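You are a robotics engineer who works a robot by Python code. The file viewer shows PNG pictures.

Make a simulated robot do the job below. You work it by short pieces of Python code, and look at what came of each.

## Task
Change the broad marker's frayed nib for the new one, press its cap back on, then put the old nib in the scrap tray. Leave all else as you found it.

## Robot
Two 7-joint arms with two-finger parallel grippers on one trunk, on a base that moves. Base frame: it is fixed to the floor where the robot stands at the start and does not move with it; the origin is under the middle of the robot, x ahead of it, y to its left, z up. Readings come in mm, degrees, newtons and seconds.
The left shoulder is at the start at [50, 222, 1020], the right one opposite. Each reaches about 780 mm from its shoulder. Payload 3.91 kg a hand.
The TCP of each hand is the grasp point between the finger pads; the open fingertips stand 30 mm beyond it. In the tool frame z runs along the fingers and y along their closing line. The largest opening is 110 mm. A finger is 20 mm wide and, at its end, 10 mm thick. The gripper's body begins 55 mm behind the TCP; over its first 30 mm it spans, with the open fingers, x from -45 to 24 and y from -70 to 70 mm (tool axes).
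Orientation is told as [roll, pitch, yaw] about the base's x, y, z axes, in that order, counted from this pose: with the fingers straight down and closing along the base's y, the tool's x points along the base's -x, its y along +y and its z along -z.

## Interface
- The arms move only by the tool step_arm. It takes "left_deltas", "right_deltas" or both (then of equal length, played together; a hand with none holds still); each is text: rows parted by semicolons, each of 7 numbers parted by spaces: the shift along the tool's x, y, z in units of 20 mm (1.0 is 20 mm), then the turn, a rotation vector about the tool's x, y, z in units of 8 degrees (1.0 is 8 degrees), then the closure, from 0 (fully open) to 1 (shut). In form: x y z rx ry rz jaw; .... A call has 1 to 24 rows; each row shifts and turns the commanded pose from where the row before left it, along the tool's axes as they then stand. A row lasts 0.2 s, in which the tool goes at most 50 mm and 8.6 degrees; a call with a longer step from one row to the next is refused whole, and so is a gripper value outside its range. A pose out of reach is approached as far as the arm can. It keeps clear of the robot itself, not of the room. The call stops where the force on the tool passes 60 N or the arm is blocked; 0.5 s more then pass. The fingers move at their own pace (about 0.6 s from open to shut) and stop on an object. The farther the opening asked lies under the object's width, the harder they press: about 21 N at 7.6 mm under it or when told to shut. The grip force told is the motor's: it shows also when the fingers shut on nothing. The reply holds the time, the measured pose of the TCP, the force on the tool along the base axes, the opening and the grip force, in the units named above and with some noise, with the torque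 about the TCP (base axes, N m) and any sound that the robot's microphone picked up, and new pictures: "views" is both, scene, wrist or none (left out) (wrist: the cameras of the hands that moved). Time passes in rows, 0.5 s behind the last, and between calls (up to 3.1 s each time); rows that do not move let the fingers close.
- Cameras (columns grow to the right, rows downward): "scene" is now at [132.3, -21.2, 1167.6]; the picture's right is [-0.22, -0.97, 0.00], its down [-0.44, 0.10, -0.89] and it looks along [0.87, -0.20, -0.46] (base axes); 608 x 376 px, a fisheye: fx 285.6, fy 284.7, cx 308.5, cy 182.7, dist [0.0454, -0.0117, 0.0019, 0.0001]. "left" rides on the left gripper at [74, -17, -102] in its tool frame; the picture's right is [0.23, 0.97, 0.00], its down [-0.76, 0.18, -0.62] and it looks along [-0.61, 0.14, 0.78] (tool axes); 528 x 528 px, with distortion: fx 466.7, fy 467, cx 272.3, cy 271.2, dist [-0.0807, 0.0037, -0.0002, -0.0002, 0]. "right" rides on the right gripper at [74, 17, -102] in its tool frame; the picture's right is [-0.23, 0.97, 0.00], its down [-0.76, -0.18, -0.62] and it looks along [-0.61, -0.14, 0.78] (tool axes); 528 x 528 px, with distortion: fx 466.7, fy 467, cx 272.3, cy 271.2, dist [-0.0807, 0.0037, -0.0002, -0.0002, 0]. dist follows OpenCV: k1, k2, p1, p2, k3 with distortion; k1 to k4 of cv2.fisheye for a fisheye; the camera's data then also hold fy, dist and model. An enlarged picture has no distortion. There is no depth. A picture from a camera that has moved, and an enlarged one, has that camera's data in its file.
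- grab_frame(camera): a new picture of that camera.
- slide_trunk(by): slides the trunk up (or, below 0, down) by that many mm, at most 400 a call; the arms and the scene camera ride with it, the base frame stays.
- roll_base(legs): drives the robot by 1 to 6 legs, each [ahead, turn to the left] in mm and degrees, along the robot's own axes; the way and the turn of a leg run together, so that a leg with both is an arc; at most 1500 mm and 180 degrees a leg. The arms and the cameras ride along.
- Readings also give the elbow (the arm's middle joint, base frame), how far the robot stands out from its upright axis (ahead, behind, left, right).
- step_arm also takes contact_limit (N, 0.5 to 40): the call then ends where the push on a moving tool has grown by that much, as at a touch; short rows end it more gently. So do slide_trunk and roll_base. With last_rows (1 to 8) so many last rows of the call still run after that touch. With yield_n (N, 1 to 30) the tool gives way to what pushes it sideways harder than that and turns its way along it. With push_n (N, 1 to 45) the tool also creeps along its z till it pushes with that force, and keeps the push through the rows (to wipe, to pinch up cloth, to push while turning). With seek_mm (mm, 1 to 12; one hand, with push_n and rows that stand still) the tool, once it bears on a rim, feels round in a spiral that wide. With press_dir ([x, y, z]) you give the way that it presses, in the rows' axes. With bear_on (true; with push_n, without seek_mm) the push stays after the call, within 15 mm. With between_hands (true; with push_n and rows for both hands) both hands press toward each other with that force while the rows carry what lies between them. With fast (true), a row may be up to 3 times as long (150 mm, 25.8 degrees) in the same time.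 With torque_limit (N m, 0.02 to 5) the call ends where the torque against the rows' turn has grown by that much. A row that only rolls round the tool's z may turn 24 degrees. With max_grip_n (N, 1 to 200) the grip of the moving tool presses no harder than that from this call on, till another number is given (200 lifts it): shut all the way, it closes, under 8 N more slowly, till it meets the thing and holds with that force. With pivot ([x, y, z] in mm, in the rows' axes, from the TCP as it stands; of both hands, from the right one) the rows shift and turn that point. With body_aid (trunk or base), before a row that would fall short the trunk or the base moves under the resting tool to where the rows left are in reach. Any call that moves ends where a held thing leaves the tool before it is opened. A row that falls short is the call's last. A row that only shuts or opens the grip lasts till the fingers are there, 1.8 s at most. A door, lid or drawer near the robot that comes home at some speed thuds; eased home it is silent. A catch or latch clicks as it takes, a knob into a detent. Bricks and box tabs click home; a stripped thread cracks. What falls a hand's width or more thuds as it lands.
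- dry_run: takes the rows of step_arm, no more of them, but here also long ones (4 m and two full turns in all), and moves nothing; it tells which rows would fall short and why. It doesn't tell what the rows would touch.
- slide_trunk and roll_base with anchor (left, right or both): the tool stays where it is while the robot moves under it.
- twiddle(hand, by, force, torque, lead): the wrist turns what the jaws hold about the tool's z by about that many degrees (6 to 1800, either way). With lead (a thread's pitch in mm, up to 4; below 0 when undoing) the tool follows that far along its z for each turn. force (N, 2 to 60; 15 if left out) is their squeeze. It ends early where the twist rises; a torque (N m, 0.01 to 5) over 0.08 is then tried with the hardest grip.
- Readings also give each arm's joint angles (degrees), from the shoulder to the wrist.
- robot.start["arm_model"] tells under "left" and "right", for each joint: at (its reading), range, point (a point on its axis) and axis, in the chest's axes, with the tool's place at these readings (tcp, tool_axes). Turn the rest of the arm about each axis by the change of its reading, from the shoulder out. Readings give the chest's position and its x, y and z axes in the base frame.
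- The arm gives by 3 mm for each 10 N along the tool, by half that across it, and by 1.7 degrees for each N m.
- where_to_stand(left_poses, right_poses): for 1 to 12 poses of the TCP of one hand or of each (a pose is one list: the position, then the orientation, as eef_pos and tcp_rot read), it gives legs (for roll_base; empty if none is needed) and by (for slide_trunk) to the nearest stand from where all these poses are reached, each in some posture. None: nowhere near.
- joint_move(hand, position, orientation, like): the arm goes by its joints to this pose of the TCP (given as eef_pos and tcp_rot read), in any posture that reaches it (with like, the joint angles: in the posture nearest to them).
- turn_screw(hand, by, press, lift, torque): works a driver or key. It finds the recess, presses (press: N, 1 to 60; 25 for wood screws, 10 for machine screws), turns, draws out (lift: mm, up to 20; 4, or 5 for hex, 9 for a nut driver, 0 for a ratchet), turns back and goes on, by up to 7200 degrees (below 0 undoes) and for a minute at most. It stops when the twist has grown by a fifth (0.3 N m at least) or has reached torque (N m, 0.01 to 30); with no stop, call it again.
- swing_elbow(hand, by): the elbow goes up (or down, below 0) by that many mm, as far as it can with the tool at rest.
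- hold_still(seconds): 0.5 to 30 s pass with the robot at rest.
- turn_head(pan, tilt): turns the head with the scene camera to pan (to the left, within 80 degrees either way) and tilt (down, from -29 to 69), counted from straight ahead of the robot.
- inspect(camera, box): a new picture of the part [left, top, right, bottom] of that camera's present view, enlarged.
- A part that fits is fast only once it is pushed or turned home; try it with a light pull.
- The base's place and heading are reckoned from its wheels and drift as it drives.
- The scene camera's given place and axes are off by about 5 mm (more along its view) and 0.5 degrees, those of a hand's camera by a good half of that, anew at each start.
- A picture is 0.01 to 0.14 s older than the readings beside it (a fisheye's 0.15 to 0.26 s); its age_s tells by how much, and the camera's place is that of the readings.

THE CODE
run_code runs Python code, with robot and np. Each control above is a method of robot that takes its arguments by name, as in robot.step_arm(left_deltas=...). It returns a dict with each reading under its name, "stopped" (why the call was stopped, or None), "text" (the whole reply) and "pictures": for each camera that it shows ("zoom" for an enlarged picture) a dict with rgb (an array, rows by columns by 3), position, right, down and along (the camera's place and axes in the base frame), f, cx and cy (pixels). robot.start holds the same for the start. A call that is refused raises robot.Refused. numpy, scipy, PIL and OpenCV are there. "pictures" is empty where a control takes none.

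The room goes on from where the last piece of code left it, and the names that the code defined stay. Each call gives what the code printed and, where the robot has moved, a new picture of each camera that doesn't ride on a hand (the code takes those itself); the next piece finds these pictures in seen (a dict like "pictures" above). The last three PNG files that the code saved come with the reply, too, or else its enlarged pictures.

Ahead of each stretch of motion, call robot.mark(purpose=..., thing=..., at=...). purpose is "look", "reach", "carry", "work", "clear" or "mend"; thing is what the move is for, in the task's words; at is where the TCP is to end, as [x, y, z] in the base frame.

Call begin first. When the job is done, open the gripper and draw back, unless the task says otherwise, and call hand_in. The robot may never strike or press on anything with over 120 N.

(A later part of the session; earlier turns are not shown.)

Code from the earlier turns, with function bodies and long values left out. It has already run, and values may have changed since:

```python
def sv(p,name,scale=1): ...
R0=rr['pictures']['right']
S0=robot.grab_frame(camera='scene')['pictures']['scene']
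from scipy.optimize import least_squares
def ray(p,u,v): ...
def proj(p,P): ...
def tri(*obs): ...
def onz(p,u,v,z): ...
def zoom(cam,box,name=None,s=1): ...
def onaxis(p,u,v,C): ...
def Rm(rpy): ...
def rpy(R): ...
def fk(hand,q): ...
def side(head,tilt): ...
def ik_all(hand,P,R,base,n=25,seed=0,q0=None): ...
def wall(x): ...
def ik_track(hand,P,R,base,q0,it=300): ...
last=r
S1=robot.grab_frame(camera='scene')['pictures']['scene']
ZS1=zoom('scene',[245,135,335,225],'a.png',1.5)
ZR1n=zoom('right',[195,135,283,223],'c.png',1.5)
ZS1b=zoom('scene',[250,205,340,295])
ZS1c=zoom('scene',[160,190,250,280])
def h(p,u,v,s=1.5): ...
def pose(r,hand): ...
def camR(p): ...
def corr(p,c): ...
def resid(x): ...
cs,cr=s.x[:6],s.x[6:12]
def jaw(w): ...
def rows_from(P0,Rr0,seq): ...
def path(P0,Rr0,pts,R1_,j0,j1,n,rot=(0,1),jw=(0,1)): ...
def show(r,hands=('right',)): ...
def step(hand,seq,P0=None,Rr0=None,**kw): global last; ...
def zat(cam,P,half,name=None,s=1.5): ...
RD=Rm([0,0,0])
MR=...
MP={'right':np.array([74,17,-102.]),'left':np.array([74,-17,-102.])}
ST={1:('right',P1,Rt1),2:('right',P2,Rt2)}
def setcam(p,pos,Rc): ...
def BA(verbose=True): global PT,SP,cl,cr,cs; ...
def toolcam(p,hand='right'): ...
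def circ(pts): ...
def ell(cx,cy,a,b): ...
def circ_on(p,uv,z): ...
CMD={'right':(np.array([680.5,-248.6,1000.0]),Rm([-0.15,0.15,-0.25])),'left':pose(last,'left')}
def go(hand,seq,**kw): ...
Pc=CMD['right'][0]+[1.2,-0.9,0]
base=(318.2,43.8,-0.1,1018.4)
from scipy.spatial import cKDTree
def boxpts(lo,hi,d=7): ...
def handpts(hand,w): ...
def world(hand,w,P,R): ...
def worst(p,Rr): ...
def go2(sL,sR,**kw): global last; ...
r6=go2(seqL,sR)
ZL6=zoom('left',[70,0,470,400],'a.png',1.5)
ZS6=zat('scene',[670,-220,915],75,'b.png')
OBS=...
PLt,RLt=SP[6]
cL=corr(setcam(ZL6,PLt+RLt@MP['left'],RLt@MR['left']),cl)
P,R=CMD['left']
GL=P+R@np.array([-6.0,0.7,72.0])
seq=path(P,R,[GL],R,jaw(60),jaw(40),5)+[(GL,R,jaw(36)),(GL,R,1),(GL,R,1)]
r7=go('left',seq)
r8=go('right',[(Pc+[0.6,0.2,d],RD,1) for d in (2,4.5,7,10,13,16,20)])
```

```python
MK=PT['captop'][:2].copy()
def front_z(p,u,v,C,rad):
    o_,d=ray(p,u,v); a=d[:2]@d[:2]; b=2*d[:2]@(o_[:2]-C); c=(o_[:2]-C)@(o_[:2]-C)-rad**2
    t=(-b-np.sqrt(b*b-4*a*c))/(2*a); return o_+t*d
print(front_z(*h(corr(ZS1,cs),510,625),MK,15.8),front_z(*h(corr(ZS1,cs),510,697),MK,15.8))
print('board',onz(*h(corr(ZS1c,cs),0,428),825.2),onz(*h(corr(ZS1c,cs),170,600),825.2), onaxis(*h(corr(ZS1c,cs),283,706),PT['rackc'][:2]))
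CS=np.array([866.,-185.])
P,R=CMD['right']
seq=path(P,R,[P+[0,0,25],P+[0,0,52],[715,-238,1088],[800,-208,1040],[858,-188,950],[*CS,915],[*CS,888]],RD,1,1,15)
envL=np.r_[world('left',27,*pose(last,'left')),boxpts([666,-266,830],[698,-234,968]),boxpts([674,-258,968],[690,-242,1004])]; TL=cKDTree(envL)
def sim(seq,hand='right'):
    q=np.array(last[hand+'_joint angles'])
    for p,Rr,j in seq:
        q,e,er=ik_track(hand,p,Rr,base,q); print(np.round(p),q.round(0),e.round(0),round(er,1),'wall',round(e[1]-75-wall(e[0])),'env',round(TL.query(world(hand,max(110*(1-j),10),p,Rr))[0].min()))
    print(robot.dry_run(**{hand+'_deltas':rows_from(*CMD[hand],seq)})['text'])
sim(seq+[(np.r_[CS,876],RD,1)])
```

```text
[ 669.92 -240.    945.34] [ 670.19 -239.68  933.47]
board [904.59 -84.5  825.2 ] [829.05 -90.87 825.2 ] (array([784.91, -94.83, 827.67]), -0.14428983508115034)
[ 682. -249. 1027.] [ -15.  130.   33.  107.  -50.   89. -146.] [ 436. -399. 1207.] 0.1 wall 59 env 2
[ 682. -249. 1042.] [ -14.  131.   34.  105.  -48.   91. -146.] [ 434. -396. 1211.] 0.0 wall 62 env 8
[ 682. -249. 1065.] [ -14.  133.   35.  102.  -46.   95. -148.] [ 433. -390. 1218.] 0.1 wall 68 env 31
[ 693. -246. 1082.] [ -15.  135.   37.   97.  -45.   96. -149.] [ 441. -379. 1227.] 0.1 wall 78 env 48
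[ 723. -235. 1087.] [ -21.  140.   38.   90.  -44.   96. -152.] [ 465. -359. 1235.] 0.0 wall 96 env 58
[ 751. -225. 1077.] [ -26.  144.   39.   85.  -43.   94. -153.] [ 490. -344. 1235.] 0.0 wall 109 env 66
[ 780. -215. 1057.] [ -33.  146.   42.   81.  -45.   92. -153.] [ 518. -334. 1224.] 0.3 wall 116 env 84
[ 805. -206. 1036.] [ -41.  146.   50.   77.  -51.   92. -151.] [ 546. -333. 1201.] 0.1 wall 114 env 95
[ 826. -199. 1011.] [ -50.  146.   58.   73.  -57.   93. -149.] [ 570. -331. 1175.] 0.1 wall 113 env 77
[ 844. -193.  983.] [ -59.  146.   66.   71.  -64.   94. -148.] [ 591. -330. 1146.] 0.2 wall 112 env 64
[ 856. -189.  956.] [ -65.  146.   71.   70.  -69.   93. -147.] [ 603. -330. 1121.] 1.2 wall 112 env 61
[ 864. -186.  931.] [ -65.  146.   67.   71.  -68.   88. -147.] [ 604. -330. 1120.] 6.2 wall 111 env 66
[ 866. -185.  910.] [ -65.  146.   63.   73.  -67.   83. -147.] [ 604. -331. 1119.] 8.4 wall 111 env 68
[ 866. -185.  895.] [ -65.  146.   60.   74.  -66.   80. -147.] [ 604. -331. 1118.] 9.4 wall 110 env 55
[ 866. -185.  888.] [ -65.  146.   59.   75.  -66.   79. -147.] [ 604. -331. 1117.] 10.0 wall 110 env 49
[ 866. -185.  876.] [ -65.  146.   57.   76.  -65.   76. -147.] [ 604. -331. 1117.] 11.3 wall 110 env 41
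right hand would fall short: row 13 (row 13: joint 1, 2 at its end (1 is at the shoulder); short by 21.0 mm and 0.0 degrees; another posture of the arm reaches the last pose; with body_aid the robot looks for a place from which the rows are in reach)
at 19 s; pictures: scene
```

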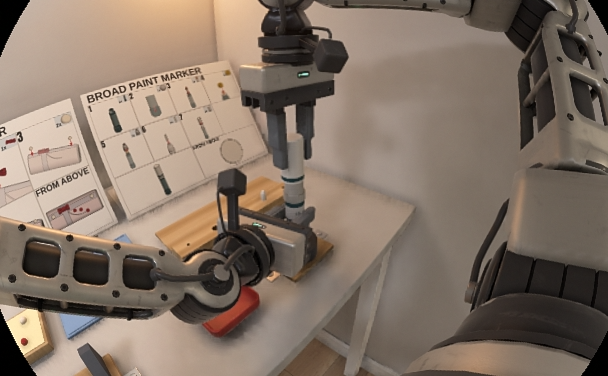

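```python
P,R=CMD['right']
for tgt,yw in (([827,-294,872],-45),([833.5,-353,872],-20),([820,-234,893],-20),([760,-355,872],0),([735,-365,872],0)):
    print('---',tgt)
    seq=path(P,R,[P+[0,0,55],[(P[0]+tgt[0]*2)/3,(P[1]+tgt[1]*2)/3,1050],[tgt[0],tgt[1],940],tgt],Rm([0,0,yw]),1,1,12)
    sim(seq[3::2])
```

```text
--- [827, -294, 872]
[ 708. -257. 1070.] [ -17.  136.   34.   95.  -45.   94. -140.] [ 447. -376. 1227.] 0.2 wall 81 env 37
[ 787. -282. 1043.] [ -31.  143.   33.   77.  -45.   90. -141.] [ 507. -350. 1219.] 0.0 wall 101 env 89
[ 824. -293.  967.] [ -41.  144.   30.   75.  -46.   80. -134.] [ 542. -346. 1193.] 0.0 wall 102 env 67
[ 827. -294.  903.] [ -46.  143.   27.   78.  -47.   71. -125.] [ 556. -349. 1176.] 0.1 wall 97 env 51
[ 827. -294.  872.] [ -49.  144.   26.   80.  -48.   66. -120.] [ 563. -349. 1166.] 0.0 wall 97 env 50
every row is in reach
--- [833.5, -353, 872]
[ 708. -267. 1071.] [ -17.  135.   34.   94.  -47.   95. -148.] [ 446. -382. 1221.] 0.0 wall 74 env 38
[ 787. -321. 1047.] [ -32.  139.   33.   73.  -49.   93. -158.] [ 503. -366. 1207.] 0.2 wall 86 env 101
[ 828. -349.  974.] [ -44.  139.   32.   66.  -50.   85. -159.] [ 540. -365. 1175.] 0.0 wall 83 env 80
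[ 834. -353.  906.] [ -49.  138.   30.   70.  -52.   76. -155.] [ 551. -371. 1153.] 0.1 wall 75 env 56
[ 834. -353.  872.] [ -53.  137.   30.   71.  -52.   72. -152.] [ 557. -374. 1142.] 0.0 wall 72 env 50
every row is in reach
--- [820, -234, 893]
[ 701. -247. 1072.] [ -16.  136.   35.   97.  -45.   94. -145.] [ 446. -377. 1227.] 0.0 wall 80 env 38
[ 778. -239. 1046.] [ -31.  145.   37.   82.  -45.   89. -147.] [ 508. -340. 1226.] 0.1 wall 110 env 76
[ 813. -235.  981.] [ -40.  146.   37.   80.  -48.   81. -142.] [ 544. -335. 1201.] 0.0 wall 112 env 52
[ 820. -234.  921.] [ -46.  146.   35.   83.  -50.   73. -137.] [ 560. -337. 1183.] 0.0 wall 109 env 37
[ 820. -234.  893.] [ -48.  146.   34.   85.  -51.   69. -135.] [ 566. -337. 1174.] 0.2 wall 108 env 38
every row is in reach
--- [760, -355, 872]
[ 697. -269. 1070.] [ -15.  132.   35.   97.  -48.   96. -152.] [ 439. -391. 1216.] 0.2 wall 67 env 36
[ 741. -329. 1038.] [ -23.  130.   32.   87.  -54.   94. -163.] [ 462. -398. 1197.] 0.1 wall 57 env 65
[ 759. -353.  963.] [ -30.  127.   29.   88.  -59.   85. -165.] [ 476. -412. 1169.] 0.1 wall 42 env 53
[ 760. -355.  902.] [ -36.  124.   27.   92.  -62.   76. -163.] [ 485. -419. 1151.] 0.0 wall 34 env 43
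[ 760. -355.  872.] [ -39.  124.   26.   93.  -64.   72. -163.] [ 490. -421. 1142.] 0.0 wall 32 env 36
every row is in reach
--- [735, -365, 872]
[ 692. -271. 1070.] [ -14.  132.   34.   98.  -48.   97. -152.] [ 435. -393. 1214.] 0.2 wall 65 env 36
[ 722. -337. 1038.] [ -19.  127.   30.   90.  -55.   95. -162.] [ 445. -410. 1190.] 0.0 wall 47 env 63
[ 734. -363.  962.] [ -25.  122.   26.   93.  -62.   87. -164.] [ 453. -427. 1160.] 0.1 wall 29 env 43
[ 735. -365.  902.] [ -30.  119.   24.   97.  -66.   78. -162.] [ 459. -434. 1141.] 0.0 wall 21 env 32
[ 735. -365.  872.] [ -33.  119.   23.   98.  -68.   74. -161.] [ 464. -436. 1133.] 0.0 wall 19 env 32
every row is in reach
at 19 s; pictures: scene
```

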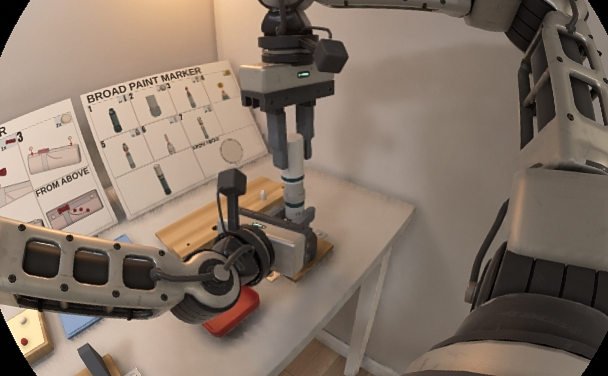

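```python
CS=np.array([820.0,-231.])
robot.mark(purpose='carry',thing="broad marker's cap",at=[820,-231,897])
P,R=CMD['right']
seq=path(P,R,[P+[0,0,25],P+[0,0,50],[705,-247,1086],[775,-237,1045],[815,-232,965],[*CS,930],[*CS,904]],RD,1,1,14)
print([p.round(0) for p,_,_ in seq])
r9=go('right',seq)
ZR9=zoom('right',[90,0,450,360],'a.png',1.5); ZS9=zat('scene',[820,-231,865],45,'b.png'); ZS9m=zat('scene',[*MK,985],45,'c.png')
```

```text
[array([ 682., -249., 1027.]), array([ 682., -249., 1041.]), array([ 682., -249., 1062.]), array([ 693., -248., 1082.]), array([ 719., -245., 1083.]), array([ 747., -241., 1069.]), array([ 772., -237., 1048.]), array([ 790., -235., 1025.]), array([ 805., -233.,  997.]), array([ 814., -232.,  969.]), array([ 819., -231.,  945.]), array([ 820., -231.,  925.]), array([ 820., -231.,  911.]), array([ 820., -231.,  904.])]
t 21.8 stopped None
right eef_pos=[819.8, -231.3, 902.7] tcp_rot=[-0.2, 0.2, -0.3] force=[0.6, 0.0, -0.1] wrist_torque=[-0.02, 0.02, 0.0] width=31.2 finger_force=20.8 joint angles=[-53.8, 139.5, 47.2, 84.6, -61.1, 77.3, -149.1] elbow=[567.1, -358.6, 1151.4]
out [548.0, 293.0, 293.0, 478.0] chest [318.4, 43.9, 1018.2]
  * right joints allow a turn about the tool's z of [320.0, -20.0]
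at 22 s; pictures: scene, a.png, b.png, c.png
```

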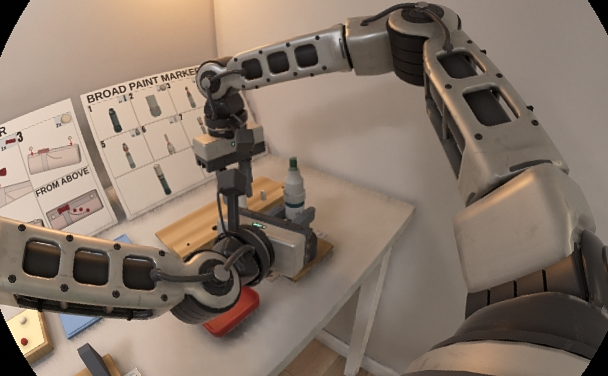

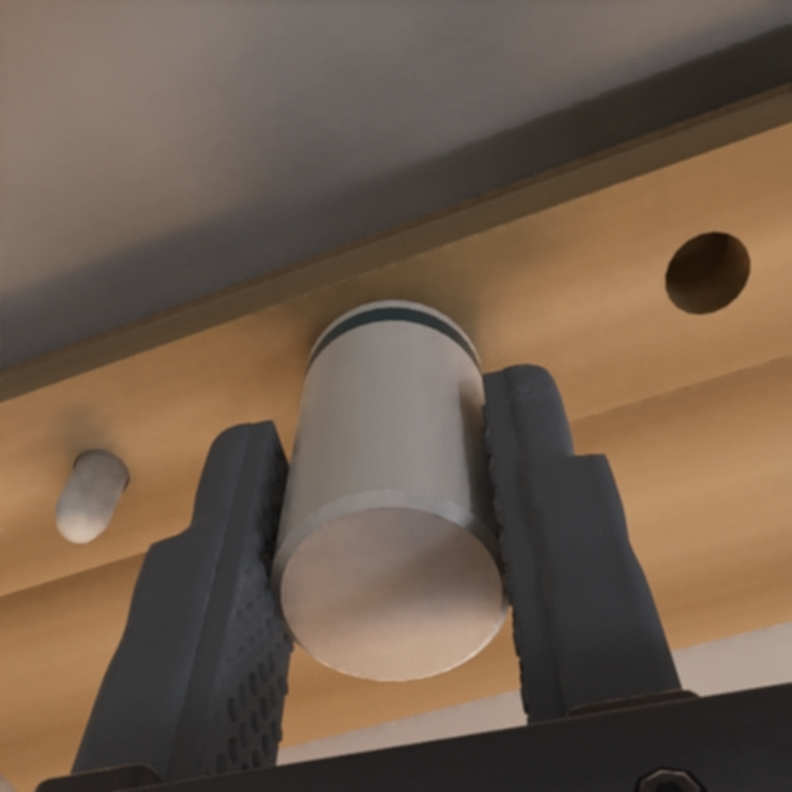

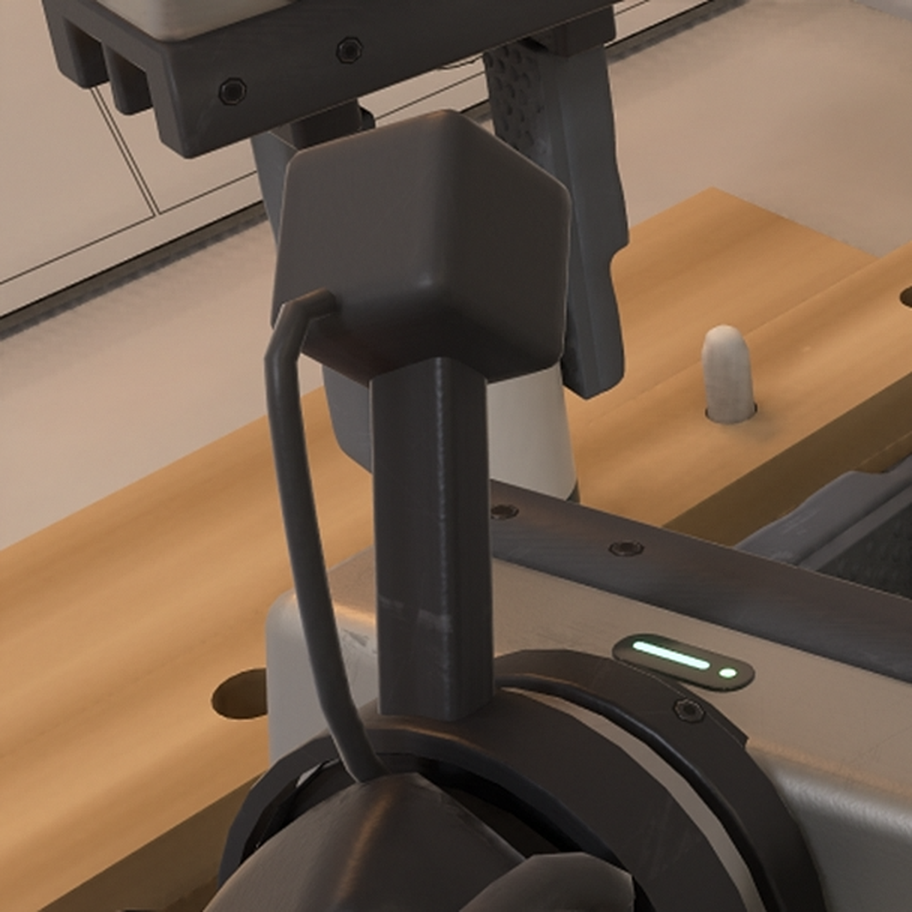

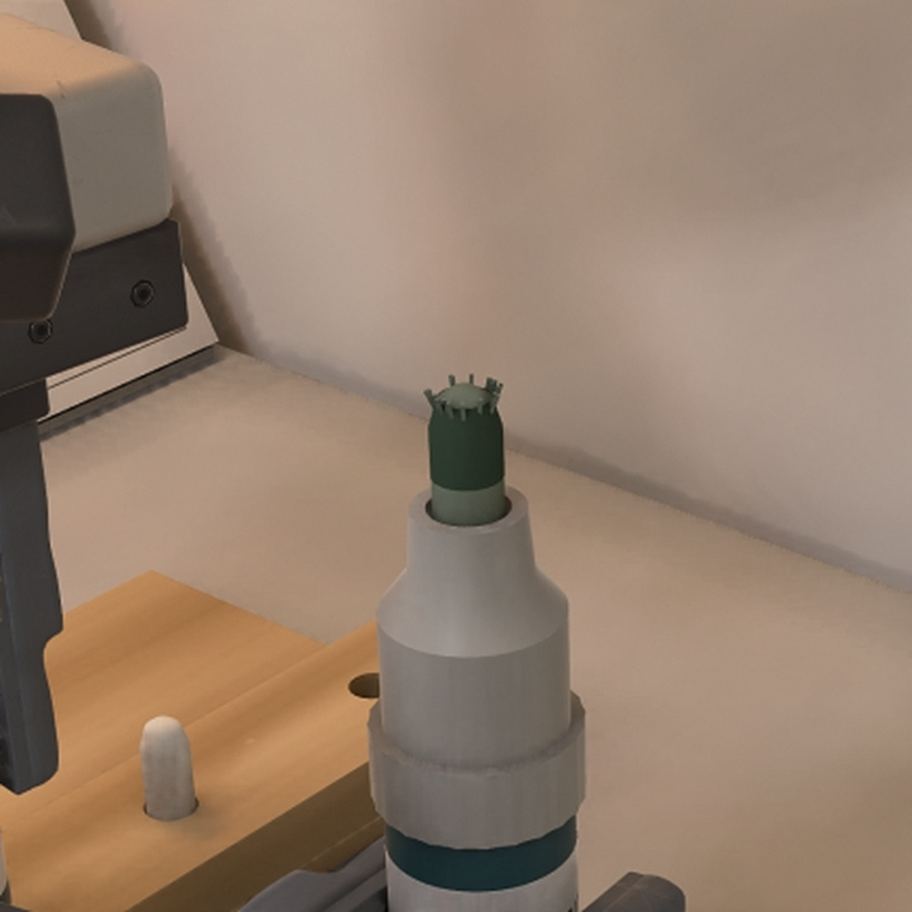

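```python
ZSold=zoom('scene',[268,140,318,190],'c.png',1.5)
c9=corr(ZS9m,cs)
for n,uv in dict(top=(466,388),sock=(468,509),holeL=(425,509),holeR=(511,507),noseL=(409,511),noseR=(528,507),nibL=(430,450),nibR=(504,450)).items(): print(n,onaxis(*h(c9,*uv),MK))
t9=toolcam(ZR9)
for z in (58,60,62,64):
    a=onz(*h(t9,708,273),z); b=onz(*h(t9,101,474),z); print(z,a,b,np.linalg.norm(a-b),np.linalg.norm(PT['h2']-PT['nibhole']), a+(b-a)*a[1]/(a[1]-b[1]))
P,R=CMD['right']
r10=go('right',[(P-[0,0,d],RD,1) for d in np.arange(1.5,12.1,1.5)],contact_limit=2.5)
ZR10=zoom('right',[90,0,450,360],'a.png',1.5)
```

```text
top (array([ 681.79, -250.42,  996.58]), -0.6634929838625747)
sock (array([ 682.06, -250.11,  978.54]), -0.2500922779815925)
holeL (array([ 685.79, -245.65,  978.85]), 5.5640816956678965)
holeR (array([ 678.17, -254.45,  978.64]), -6.086210662131412)
noseL (array([ 687.15, -243.94,  978.69]), 7.7378423341900735)
noseR (array([ 676.59, -256.13,  978.58]), -8.391380534310498)
nibL (array([ 685.12, -246.48,  987.69]), 4.494879623848201)
nibR (array([ 678.63, -253.95,  987.27]), -5.405659284077835)
58 [ 5.77 55.61 58.  ] [ -7.57 -59.14  58.  ] 115.52352869490487 118.70924911268696 [-0.69  0.   58.  ]
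60 [ 4.92 56.06 60.  ] [ -8.59 -60.11  60.  ] 116.94415435731442 118.70924911268696 [-1.6  0.  60. ]
62 [ 4.06 56.51 62.  ] [ -9.61 -61.07  62.  ] 118.36478001972397 118.70924911268696 [-2.51  0.   62.  ]
64 [ 3.2  56.96 64.  ] [-10.63 -62.03  64.  ] 119.78540568213351 118.70924911268696 [-3.42  0.   64.  ]
t 23.6 stopped stopped in row 7 (right hand): the force on the tool changed by as much as was asked; the commanded pose now lies on the row's line, as far along as the tool got
right eef_pos=[819.8, -231.0, 896.9] tcp_rot=[-0.2, 0.2, -0.3] force=[-0.4, -0.1, 0.8] wrist_torque=[0.02, 0.03, 0.02] width=31.2 finger_force=21.4 joint angles=[-54.4, 139.7, 47.0, 84.6, -61.3, 76.5, -149.0] elbow=[566.4, -363.1, 1147.3]
out [549.0, 293.0, 293.0, 478.0] chest [318.3, 43.9, 1018.2]
  * right joints allow a turn about the tool's z of [320.0, -20.0]
  * stopped in row 7 (right hand) the force on the tool changed by as much as was asked; the commanded pose now lies on the row's line, as far along as the tool got
at 24 s; pictures: scene, c.png, a.png
```

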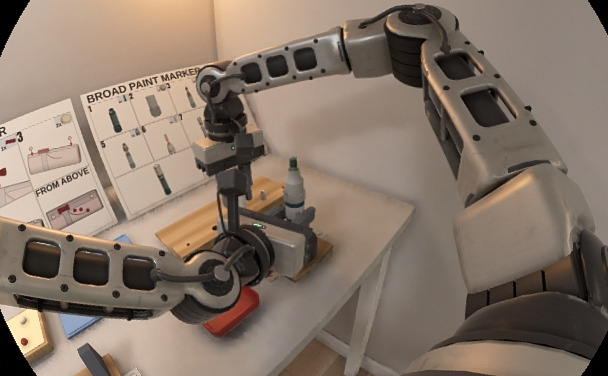

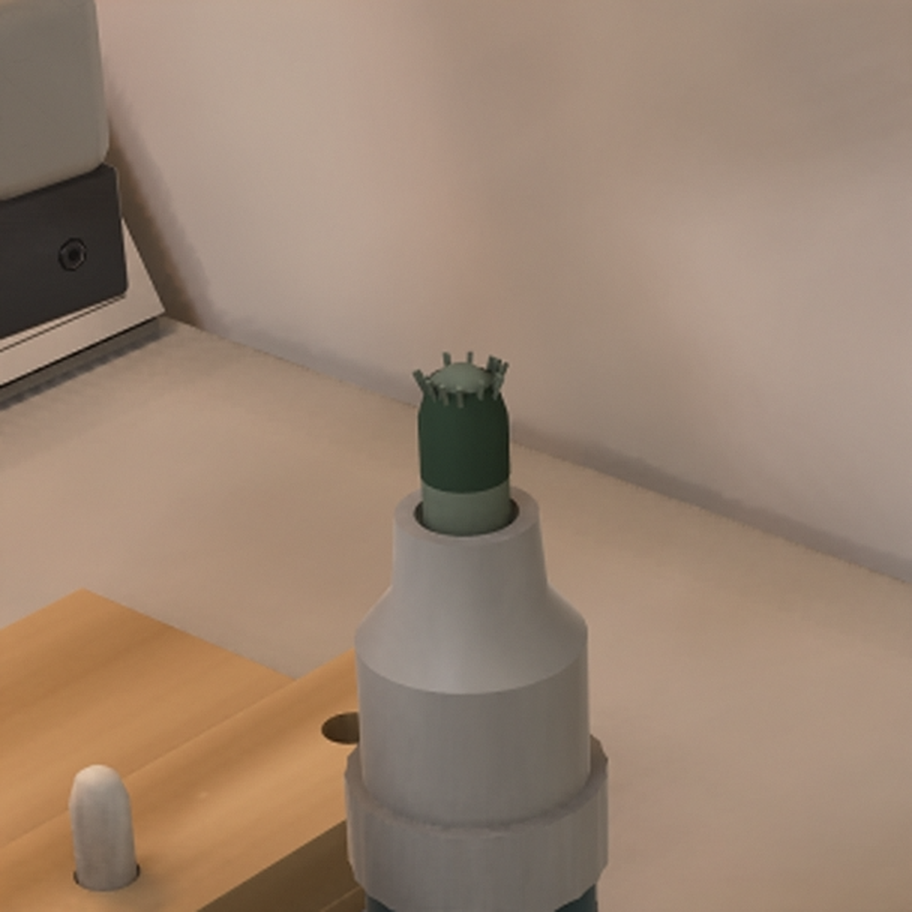

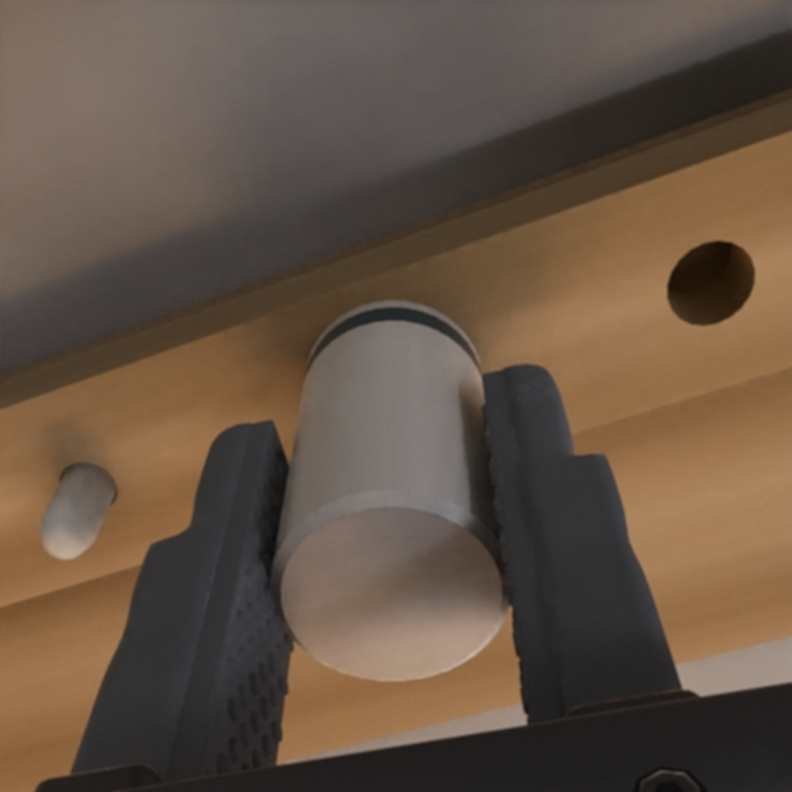

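```python
CMD['right']=(np.array([820,-231,897.2]),RD); CapP=CMD['right'][0].copy()
robot.mark(purpose='clear',thing="broad marker's cap",at=[820,-231,897])
r=go('right',[(CapP,RD,jaw(46))])
ZR11=zoom('right',[90,0,450,360],'c.png',1.5)
robot.mark(purpose='reach',thing='frayed nib',at=[682,-250,1011])
seq=path(CapP,RD,[CapP+[0,0,25],CapP+[0,0,55],[795,-234,1020],[735,-243,1060],[693,-249,1056],[682,-250,1036],[682,-250,1015]],RD,jaw(46),jaw(26),14,jw=(0.3,0.8))
print([p.round(0) for p,_,_ in seq], min(TL.query(world('right',110*(1-j),p,Rr))[0].min() for p,Rr,j in seq[:9]))
r12=go('right',seq)
ZR12=zat('right',[*MK,988],70,'a.png'); ZS12=zoom('scene',[258,130,328,200],'b.png',1.5)
```

```text
t 24.2 stopped None
right eef_pos=[819.1, -231.9, 897.1] tcp_rot=[-0.2, 0.2, -0.3] force=[0.1, 0.6, -0.3] wrist_torque=[0.01, 0.0, 0.0] width=46.3 finger_force=0.0 joint angles=[-54.3, 139.5, 46.9, 84.8, -61.4, 76.5, -149.0] elbow=[566.4, -363.1, 1147.3]
out [548.0, 293.0, 293.0, 478.0] chest [318.3, 43.9, 1018.2]
  * left_mean force [0.54, 0.12, 0.55]
  * right_mean force [0.04, 0.18, -0.12]
  * right joints allow a turn about the tool's z of [320.0, -20.0]
[array([ 820., -231.,  903.]), array([ 820., -231.,  917.]), array([ 820., -231.,  935.]), array([ 820., -231.,  958.]), array([ 814., -232.,  984.]), array([ 801., -233., 1010.]), array([ 785., -235., 1032.]), array([ 761., -239., 1051.]), array([ 735., -243., 1060.]), array([ 708., -247., 1059.]), array([ 689., -249., 1053.]), array([ 682., -250., 1035.]), array([ 682., -250., 1022.]), array([ 682., -250., 1015.])] 23.484242844852062
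t 27.4 stopped None
right eef_pos=[679.8, -251.9, 1014.8] tcp_rot=[-0.2, 0.3, 0.0] force=[0.4, -0.1, -0.2] wrist_torque=[-0.03, 0.0, 0.0] width=26.3 finger_force=0.1 joint angles=[-25.2, 121.6, 46.9, 109.4, -57.3, 95.8, -139.7] elbow=[452.9, -423.6, 1163.3]
out [411.0, 293.0, 293.0, 541.0] chest [318.2, 43.8, 1018.6]
  * right joints allow a turn about the tool's z of [330.0, -30.0]
at 27 s; pictures: scene, c.png, a.png, b.png
```

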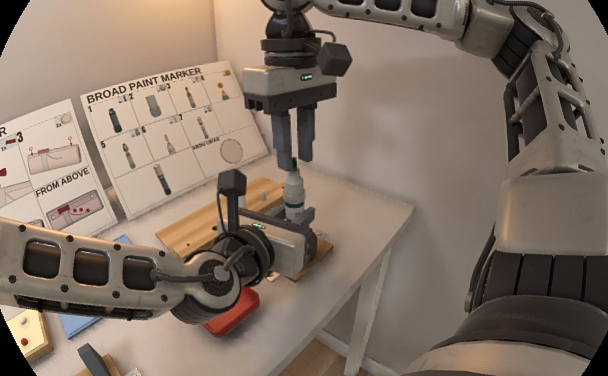

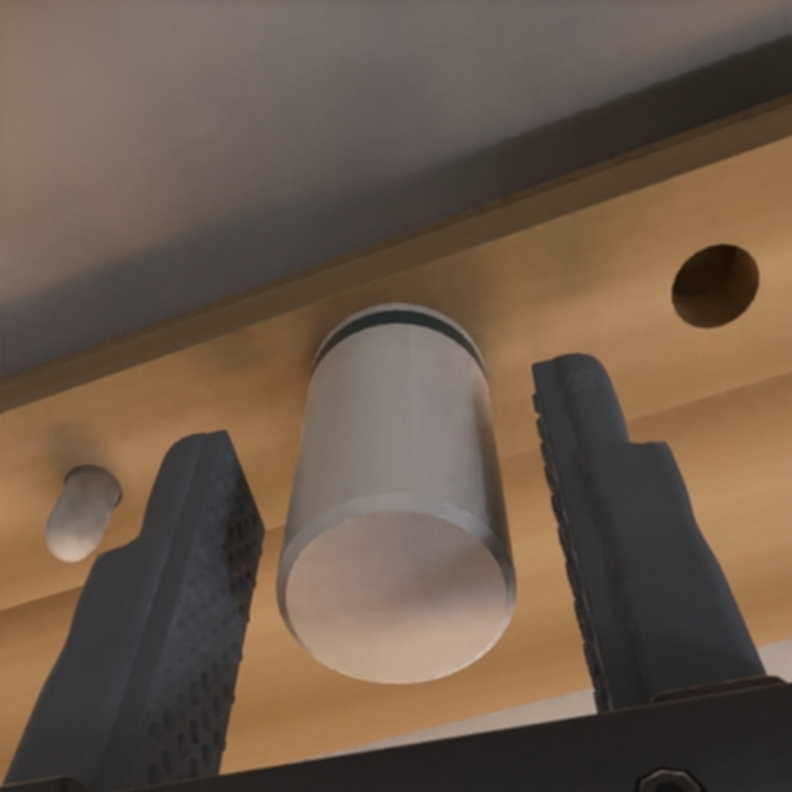

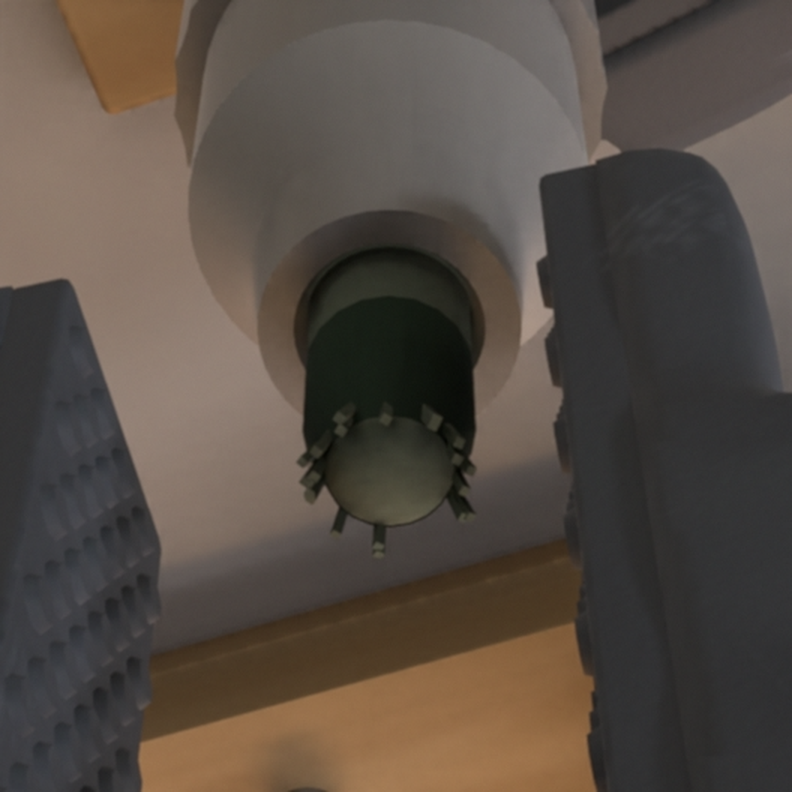

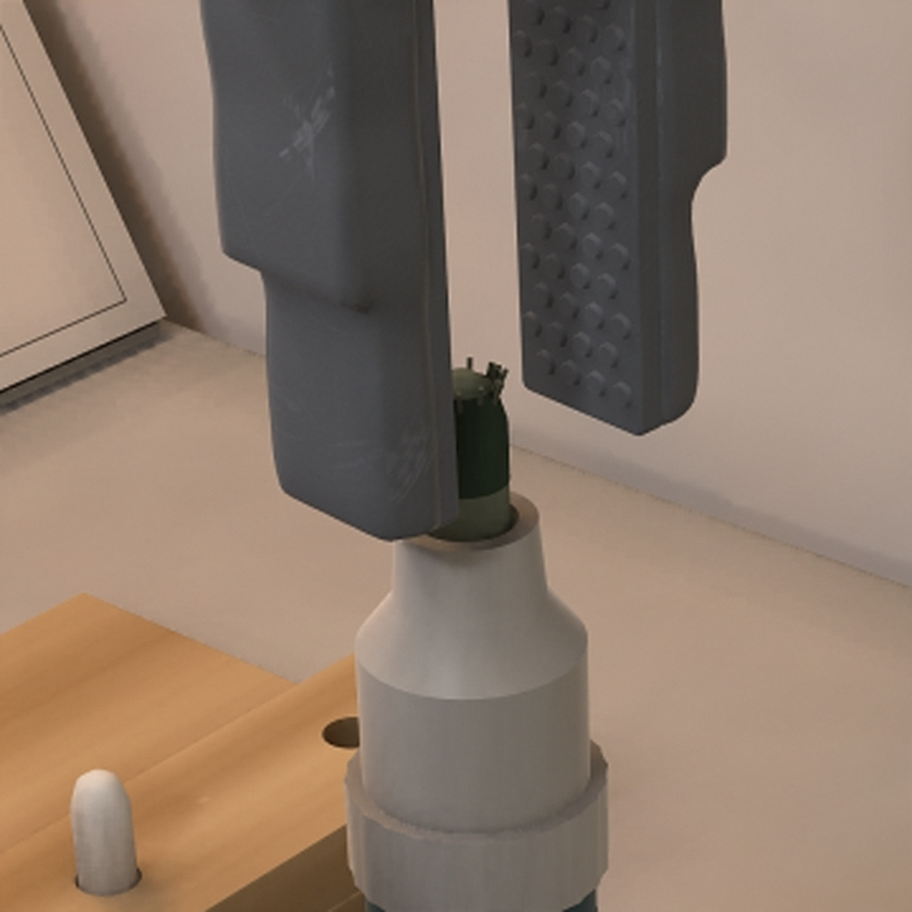

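```python
ST[12]=('right',*pose(r12,'right'))
OBS+=[(12,(12,(10,13.15,30)),h(ZR12,539,176),3),(12,(12,(10,-13.15,30)),h(ZR12,69,278),3),
('S',(12,(10,13.15,30)),h(ZS12,459,522),3),('S',(12,(10,-13.15,30)),h(ZS12,637,436),3),('S',(12,(-10,-13.15,30)),h(ZS12,523,385),3),
(12,'sock',h(ZR12,389.5,328),2),('S','sock',h(ZS12,466.5,516),1.5)]
BA(False); print(cs,cr,PT['sock'],PT['captop'],SP[12][0]); print('sock in tool',SP[12][1].T@(PT['sock']-SP[12][0]))
t12=toolcam(ZR12)
for z in (34,36,38): print(z,circ_on(t12,[(258,328),(521,322),(390,210),(300,243),(480,241),(482,408),(300,408)],z),circ_on(t12,[(189,205),(385,20),(240,83),(530,82),(250,338),(540,330)],z+21))
print('skirting top',[onz(R0,u/1.5,v/1.5,z) for u,v in ((254,0),(318,160)) for z in (60,100)])
o1,d1=ray(corr(S0,cs),704/2,100/2);o2,d2=ray(corr(S1,cs),434/2,100/2); t=np.linalg.solve(np.c_[d1[:2],-d2[:2]],(o2-o1)[:2]); print('room corner',o1+t[0]*d1, wall(o1[0]+t[0]*d1[0]))
cL=corr(setcam(ZL6,SP[6][0]+SP[6][1]@MP['left'],SP[6][1]@MR['left']),cl); print('table side',onz(*h(cL,726,247),823),onz(*h(cL,40,0),823))
```

```text
[ 3.26  4.53  7.78 -0.12 -0.76  0.34] [ 1.54  0.17 -3.12  0.1   0.18 -0.11] [ 681.94 -250.01  978.58] [ 682.09 -249.79 1006.24] [ 680.38 -252.37 1016.5 ]
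sock in tool [-1.76  2.49 37.9 ]
34 (array([0.29, 2.96]), np.float64(7.792116082920012)) (array([-2.73,  2.34]), np.float64(13.369868107119483))
36 (array([-0.8 ,  2.73]), np.float64(7.904604211242559)) (array([-3.71,  2.13]), np.float64(13.537472138613573))
38 (array([-1.88,  2.5 ]), np.float64(8.017092339565108)) (array([-4.69,  1.93]), np.float64(13.70507617010766))
skirting top [array([ 392.23, -557.09,   60.  ]), array([ 388.78, -548.25,  100.  ]), array([ 667.99, -534.9 ,   60.  ]), array([ 655.75, -526.76,  100.  ])]
room corner [1235.57 -441.06 1145.98] -453.0432572544656
table side [ 604.47 -510.69  823.  ] [ 946.37 -463.88  823.  ]
at 27 s; pictures: none, as the robot has not moved
```

```python
P,R=CMD['right']; G=P+[1.8,2.4,-5.0]
r13=go('right',[((P+G)/2+[0.5,0.6,0],RD,jaw(23)),(G,RD,jaw(18)),(G,RD,1),(G,RD,1)])
ZR13=zat('right',[*MK,988],70,'a.png'); ZS13=zoom('scene',[258,130,328,200],'b.png',1.5)
```

```text
t 28.8 stopped None
right eef_pos=[681.6, -249.1, 1011.2] tcp_rot=[-0.2, 0.3, 0.0] force=[-0.4, -0.7, -0.3] wrist_torque=[-0.02, -0.02, 0.01] width=8.5 finger_force=21.1 joint angles=[-26.0, 122.1, 46.7, 109.7, -57.5, 94.8, -139.3] elbow=[456.1, -421.3, 1165.9]
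out [413.0, 293.0, 293.0, 540.0] chest [318.2, 43.9, 1018.6]
  * left_mean force [0.3, 0.92, -0.39]
  * right_mean force [0.05, -0.12, -0.28]
  * right joints allow a turn about the tool's z of [330.0, -30.0]
at 29 s; pictures: scene, a.png, b.png
```

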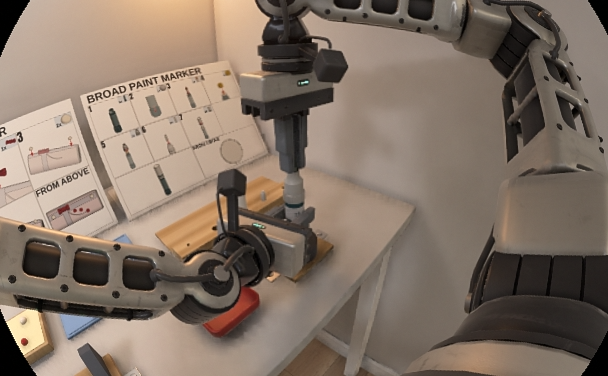

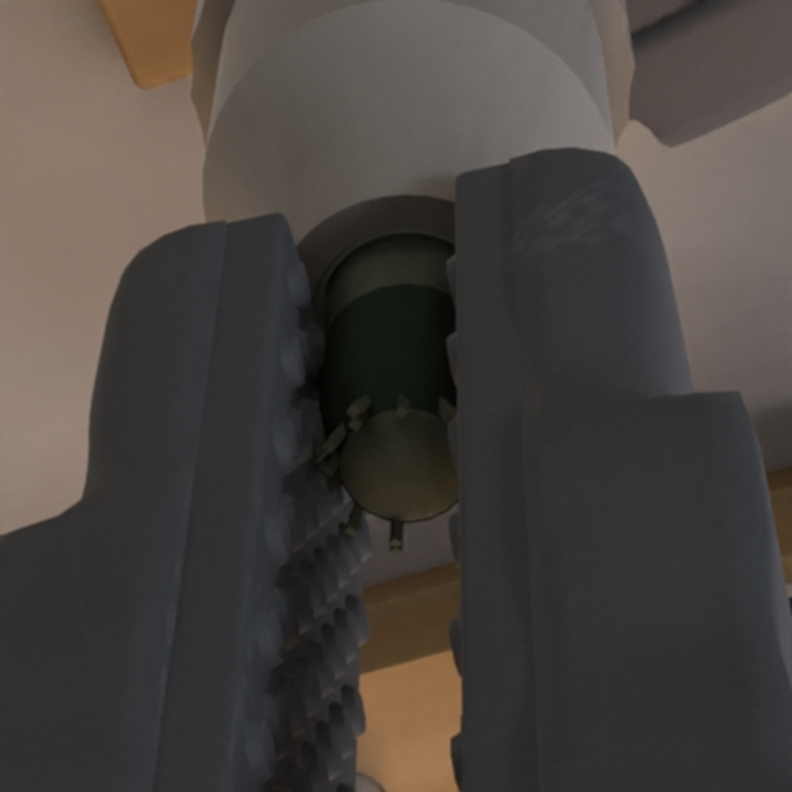

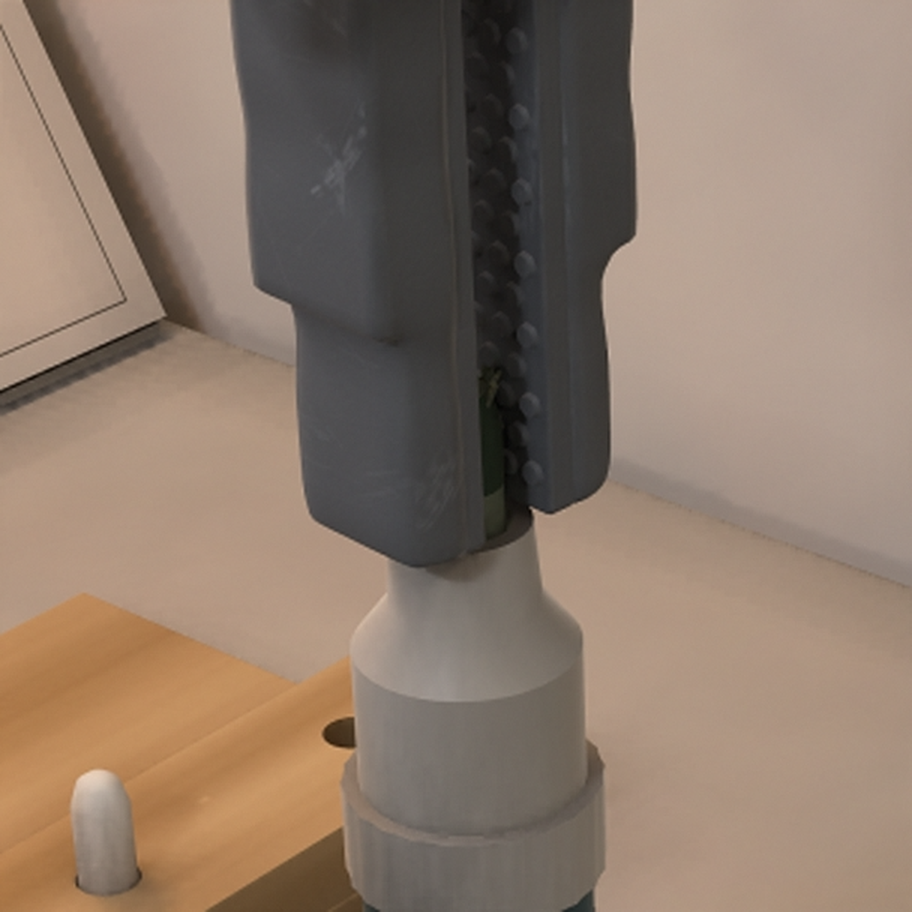

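```python
Gold=G.copy()
robot.mark(purpose='work',thing='frayed nib',at=[682,-250,1046])
r14=go('right',[(G+[0,0,d],RD,1) for d in (2,5,9,14,21,29,35)]); show(r14,('left',))
ZR14=zat('right',[*MK,1000],80,'a.png'); ZS14=zoom('scene',[258,120,328,190],'b.png',1.5)
```

```text
t 30.6 stopped None
right eef_pos=[684.8, -247.7, 1045.8] tcp_rot=[0.1, 0.0, 0.1] force=[-0.3, -0.2, 0.4] wrist_torque=[0.01, 0.01, -0.02] width=8.5 finger_force=20.6 joint angles=[-23.9, 125.0, 48.5, 104.5, -53.9, 98.6, -141.0] elbow=[457.1, -411.2, 1182.1]
out [414.0, 293.0, 293.0, 531.0] chest [318.3, 43.9, 1018.6]
  * right joints allow a turn about the tool's z of [330.0, -30.0]
  * heard pop
t 30.6 stopped None
left eef_pos=[679.0, -240.4, 905.0] tcp_rot=[-1.5, 77.9, 108.8] force=[0.8, 0.2, 0.7] wrist_torque=[0.09, -0.06, 0.02] width=26.6 finger_force=20.9 joint angles=[108.2, -14.3, -118.7, 96.2, -12.9, -35.4, -47.9] elbow=[639.2, 174.6, 1101.4]
out [414.0, 293.0, 293.0, 531.0] chest [318.3, 43.9, 1018.6]
  * right joints allow a turn about the tool's z of [330.0, -30.0]
  * heard pop
at 31 s; pictures: scene, a.png, b.png
```

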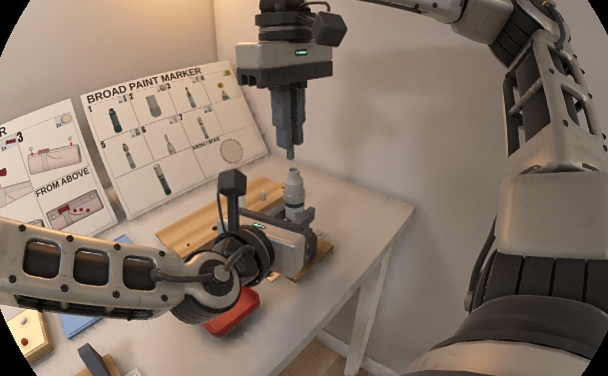

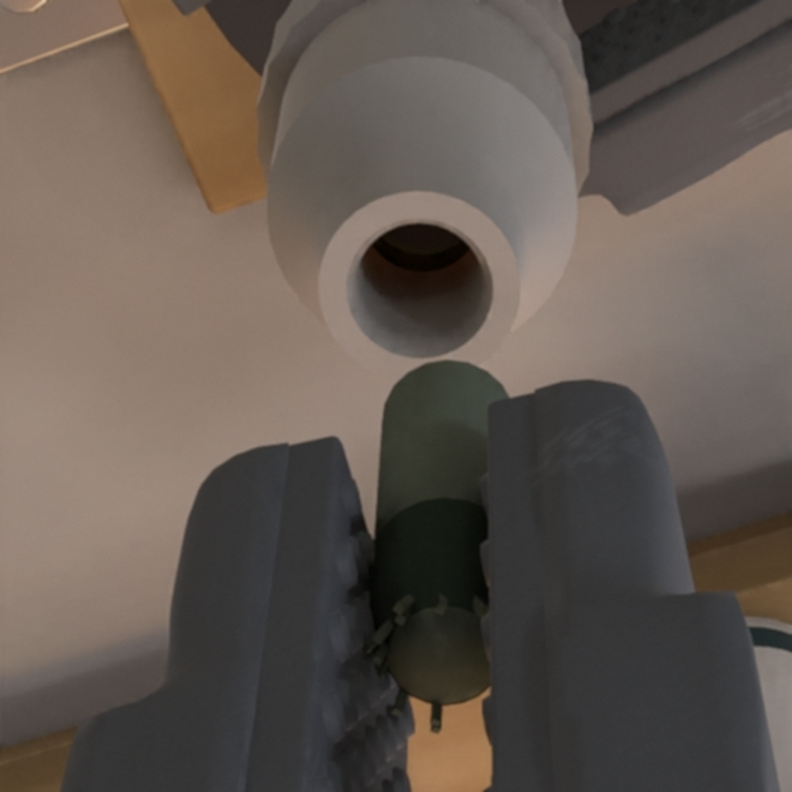

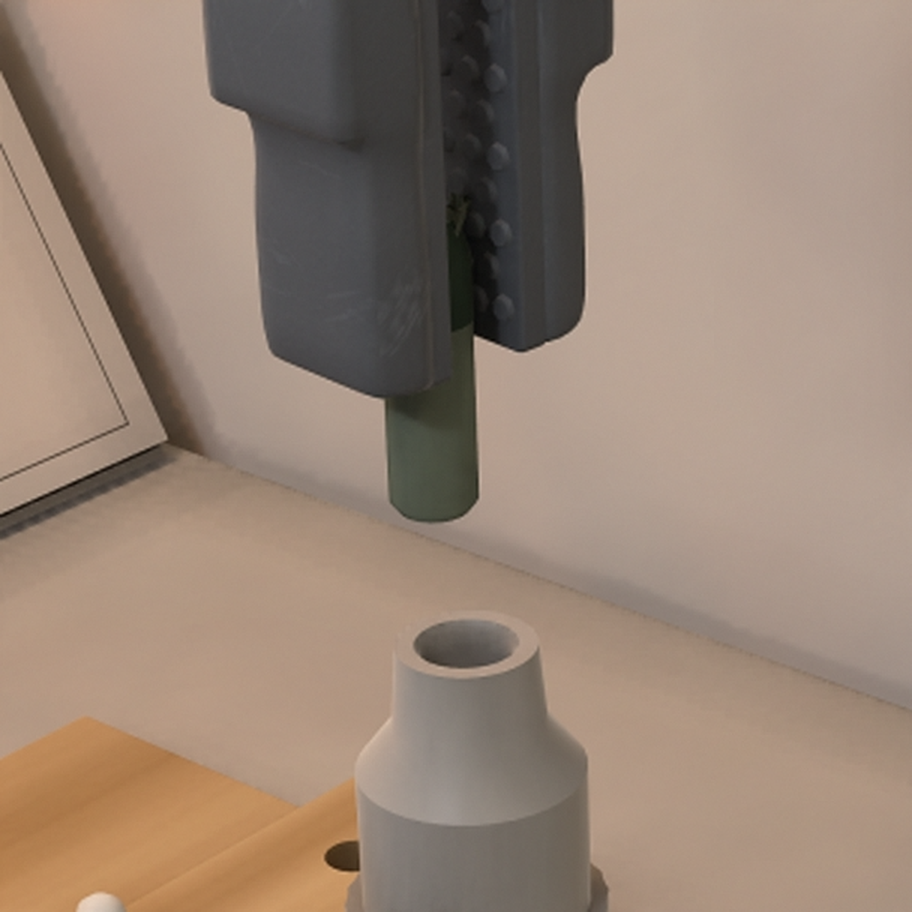

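```python
ST[14]=('right',*pose(r14,'right'))
OBS+=[(14,(14,(10,4.25,30)),h(ZR14,488,402),4),(14,(14,(10,-4.25,30)),h(ZR14,338,435),4),
('S',(14,(10,4.25,30)),h(ZS14,453,378),4),('S',(14,(10,-4.25,30)),h(ZS14,519,352),4),
(14,'sock',h(ZR14,420,290),2),('S','sock',h(ZS14,466,643),1.5)]
BA(False); print(PT['sock'],SP[14][0],'sock in tool',SP[14][1].T@(PT['sock']-SP[14][0]))
def in_tool(p,P,R): return setcam(p,R.T@(p['position']-P),R.T@camR(p))
def cyl_fit(obs,rad,x0=(0,0,0,0),z0=40,wt=0.0):
    # obs: (cam,u,v) on the silhouette; axis x=a+c(z-z0), y=b+d(z-z0)
    def res(x):
        A=np.array([x[0],x[1],z0]); D=np.array([x[2],x[3],1.]); D/=np.linalg.norm(D); out=[]
        for p,u,v in obs:
            o_,d=ray(p,u,v); n=np.cross(d,D); out.append(abs((A-o_)@n)/np.linalg.norm(n)-rad)
        return np.r_[out,wt*x[2],wt*x[3]]
    s=least_squares(res,x0); return s.x,s.fun
t14=toolcam(ZR14); s14=in_tool(corr(ZS14,cs),*SP[14])
x,f=cyl_fit([h(s14,386,405),h(s14,390,497),h(s14,474,345),h(s14,479,495),h(t14,384,410),h(t14,376,530),h(t14,510,405)],4.97,wt=1); print(x[:2],np.degrees(x[2:]),f)
print('bottom',onaxis(*h(s14,434,505),x[:2]))
print('h4 radius',circ_on(corr(setcam(ZR1n,SP[1][0]+SP[1][1]@MP['right'],SP[1][1]@MR['right']),cr),[(149,462),(234,470),(187,428),(196,504)],842.1))
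shR=np.array([367.8,-178.4,1018.4])
def worstR(p,Rr):
    wv=p-190*Rr[:,2]; d=np.linalg.norm(wv-shR); n=(wv-shR)/d; a=(298**2-288.6**2+d*d)/(2*d); rad=np.sqrt(max(298**2-a*a,0))
    u=np.cross([0,0,1],n);u/=np.linalg.norm(u);v=np.cross(n,u); t=np.linspace(0,2*np.pi,72)
    E=shR+a*n+rad*(np.outer(np.cos(t),u)+np.outer(np.sin(t),v)); return round((E[:,1]-72-wall(E[:,0])).min())
RY=Rm([0,0,-20]); H4=PT['h4'].copy(); P,R=CMD['right']
seq=path(P,R,[[730,-254,1058],[795,-285,1030],[828,-338,970],[*H4[:2],925],[*H4[:2],896]],RY,1,1,12)
sim(seq+[(np.r_[H4[:2],872],RY,1)]); print([worstR(p,Rr) for p,Rr,_ in seq])
```

```text
[ 681.82 -249.7   978.68] [ 684.85 -247.91 1044.88] sock in tool [ 3.03 -1.9  66.2 ]
[0.9  0.09] [-2.39 -1.69] [-0.16 -0.11 -0.09 -0.08 -0.33 -0.01 -0.25 -0.04 -0.03]
bottom (array([ 0.82,  0.19, 49.39]), -0.1294817276339957)
h4 radius (array([ 833.18, -352.49]), np.float64(5.38337337936784))
[ 692. -248. 1049.] [ -25.  126.   49.  102.  -54.   99. -142.] [ 459. -409. 1184.] 0.1 wall 47 env 15
[ 709. -250. 1055.] [ -27.  129.   49.   98.  -54.   99. -143.] [ 469. -400. 1190.] 0.0 wall 54 env 23
[ 731. -254. 1058.] [ -29.  132.   49.   92.  -54.   98. -145.] [ 482. -390. 1195.] 0.1 wall 63 env 39
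[ 758. -263. 1052.] [ -33.  134.   48.   85.  -54.   97. -147.] [ 499. -381. 1194.] 0.0 wall 71 env 61
[ 786. -278. 1037.] [ -38.  136.   47.   79.  -56.   96. -149.] [ 516. -374. 1188.] 0.1 wall 76 env 87
[ 805. -296. 1020.] [ -41.  137.   46.   74.  -57.   94. -151.] [ 528. -372. 1180.] 0.0 wall 77 env 102
[ 819. -319.  997.] [ -45.  136.   45.   70.  -58.   92. -153.] [ 536. -374. 1168.] 0.1 wall 74 env 89
[ 828. -337.  972.] [ -48.  135.   44.   68.  -59.   89. -154.] [ 542. -378. 1156.] 0.0 wall 70 env 74
[ 832. -349.  945.] [ -51.  134.   43.   68.  -59.   86. -153.] [ 545. -382. 1145.] 0.2 wall 65 env 64
[ 833. -353.  922.] [ -53.  134.   42.   69.  -60.   83. -152.] [ 547. -385. 1137.] 0.1 wall 62 env 60
[ 833. -353.  904.] [ -54.  133.   42.   70.  -61.   81. -150.] [ 549. -387. 1131.] 0.0 wall 60 env 56
[ 833. -353.  896.] [ -55.  133.   42.   70.  -61.   80. -149.] [ 550. -387. 1129.] 0.1 wall 59 env 53
[ 833. -353.  872.] [ -57.  133.   41.   71.  -61.   76. -149.] [ 553. -389. 1120.] 0.1 wall 57 env 50
every row is in reach
[28, 34, 41, 48, 54, 55, 53, 49, 45, 42, 40, 39]
at 31 s; pictures: scene
```

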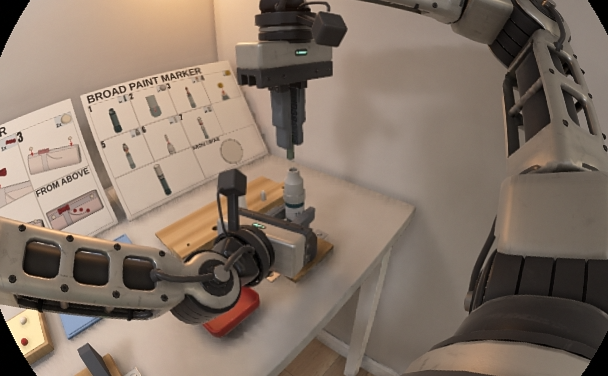

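```python
robot.mark(purpose='carry',thing='old nib',at=[833,-353,877])
r15=go('right',seq)
ZR15=zat('right',[*H4[:2],850],55,'a.png'); ZL15=zat('left',[*H4[:2],855],44,'b.png'); ZS15=zat('scene',[*H4[:2],855],30,'c.png')
```

```text
t 33.5 stopped None
right eef_pos=[832.0, -352.8, 894.3] tcp_rot=[0.2, 0.2, -20.1] force=[-0.4, 0.4, -0.6] wrist_torque=[0.0, 0.02, 0.02] width=8.5 finger_force=21.5 joint angles=[-55.4, 131.9, 42.7, 71.1, -61.8, 79.8, -148.9] elbow=[548.9, -391.0, 1125.8]
out [561.0, 293.0, 293.0, 506.0] chest [318.2, 43.9, 1018.3]
  * right joints allow a turn about the tool's z of [330.0, -20.0]
at 33 s; pictures: scene, a.png, b.png, c.png
```

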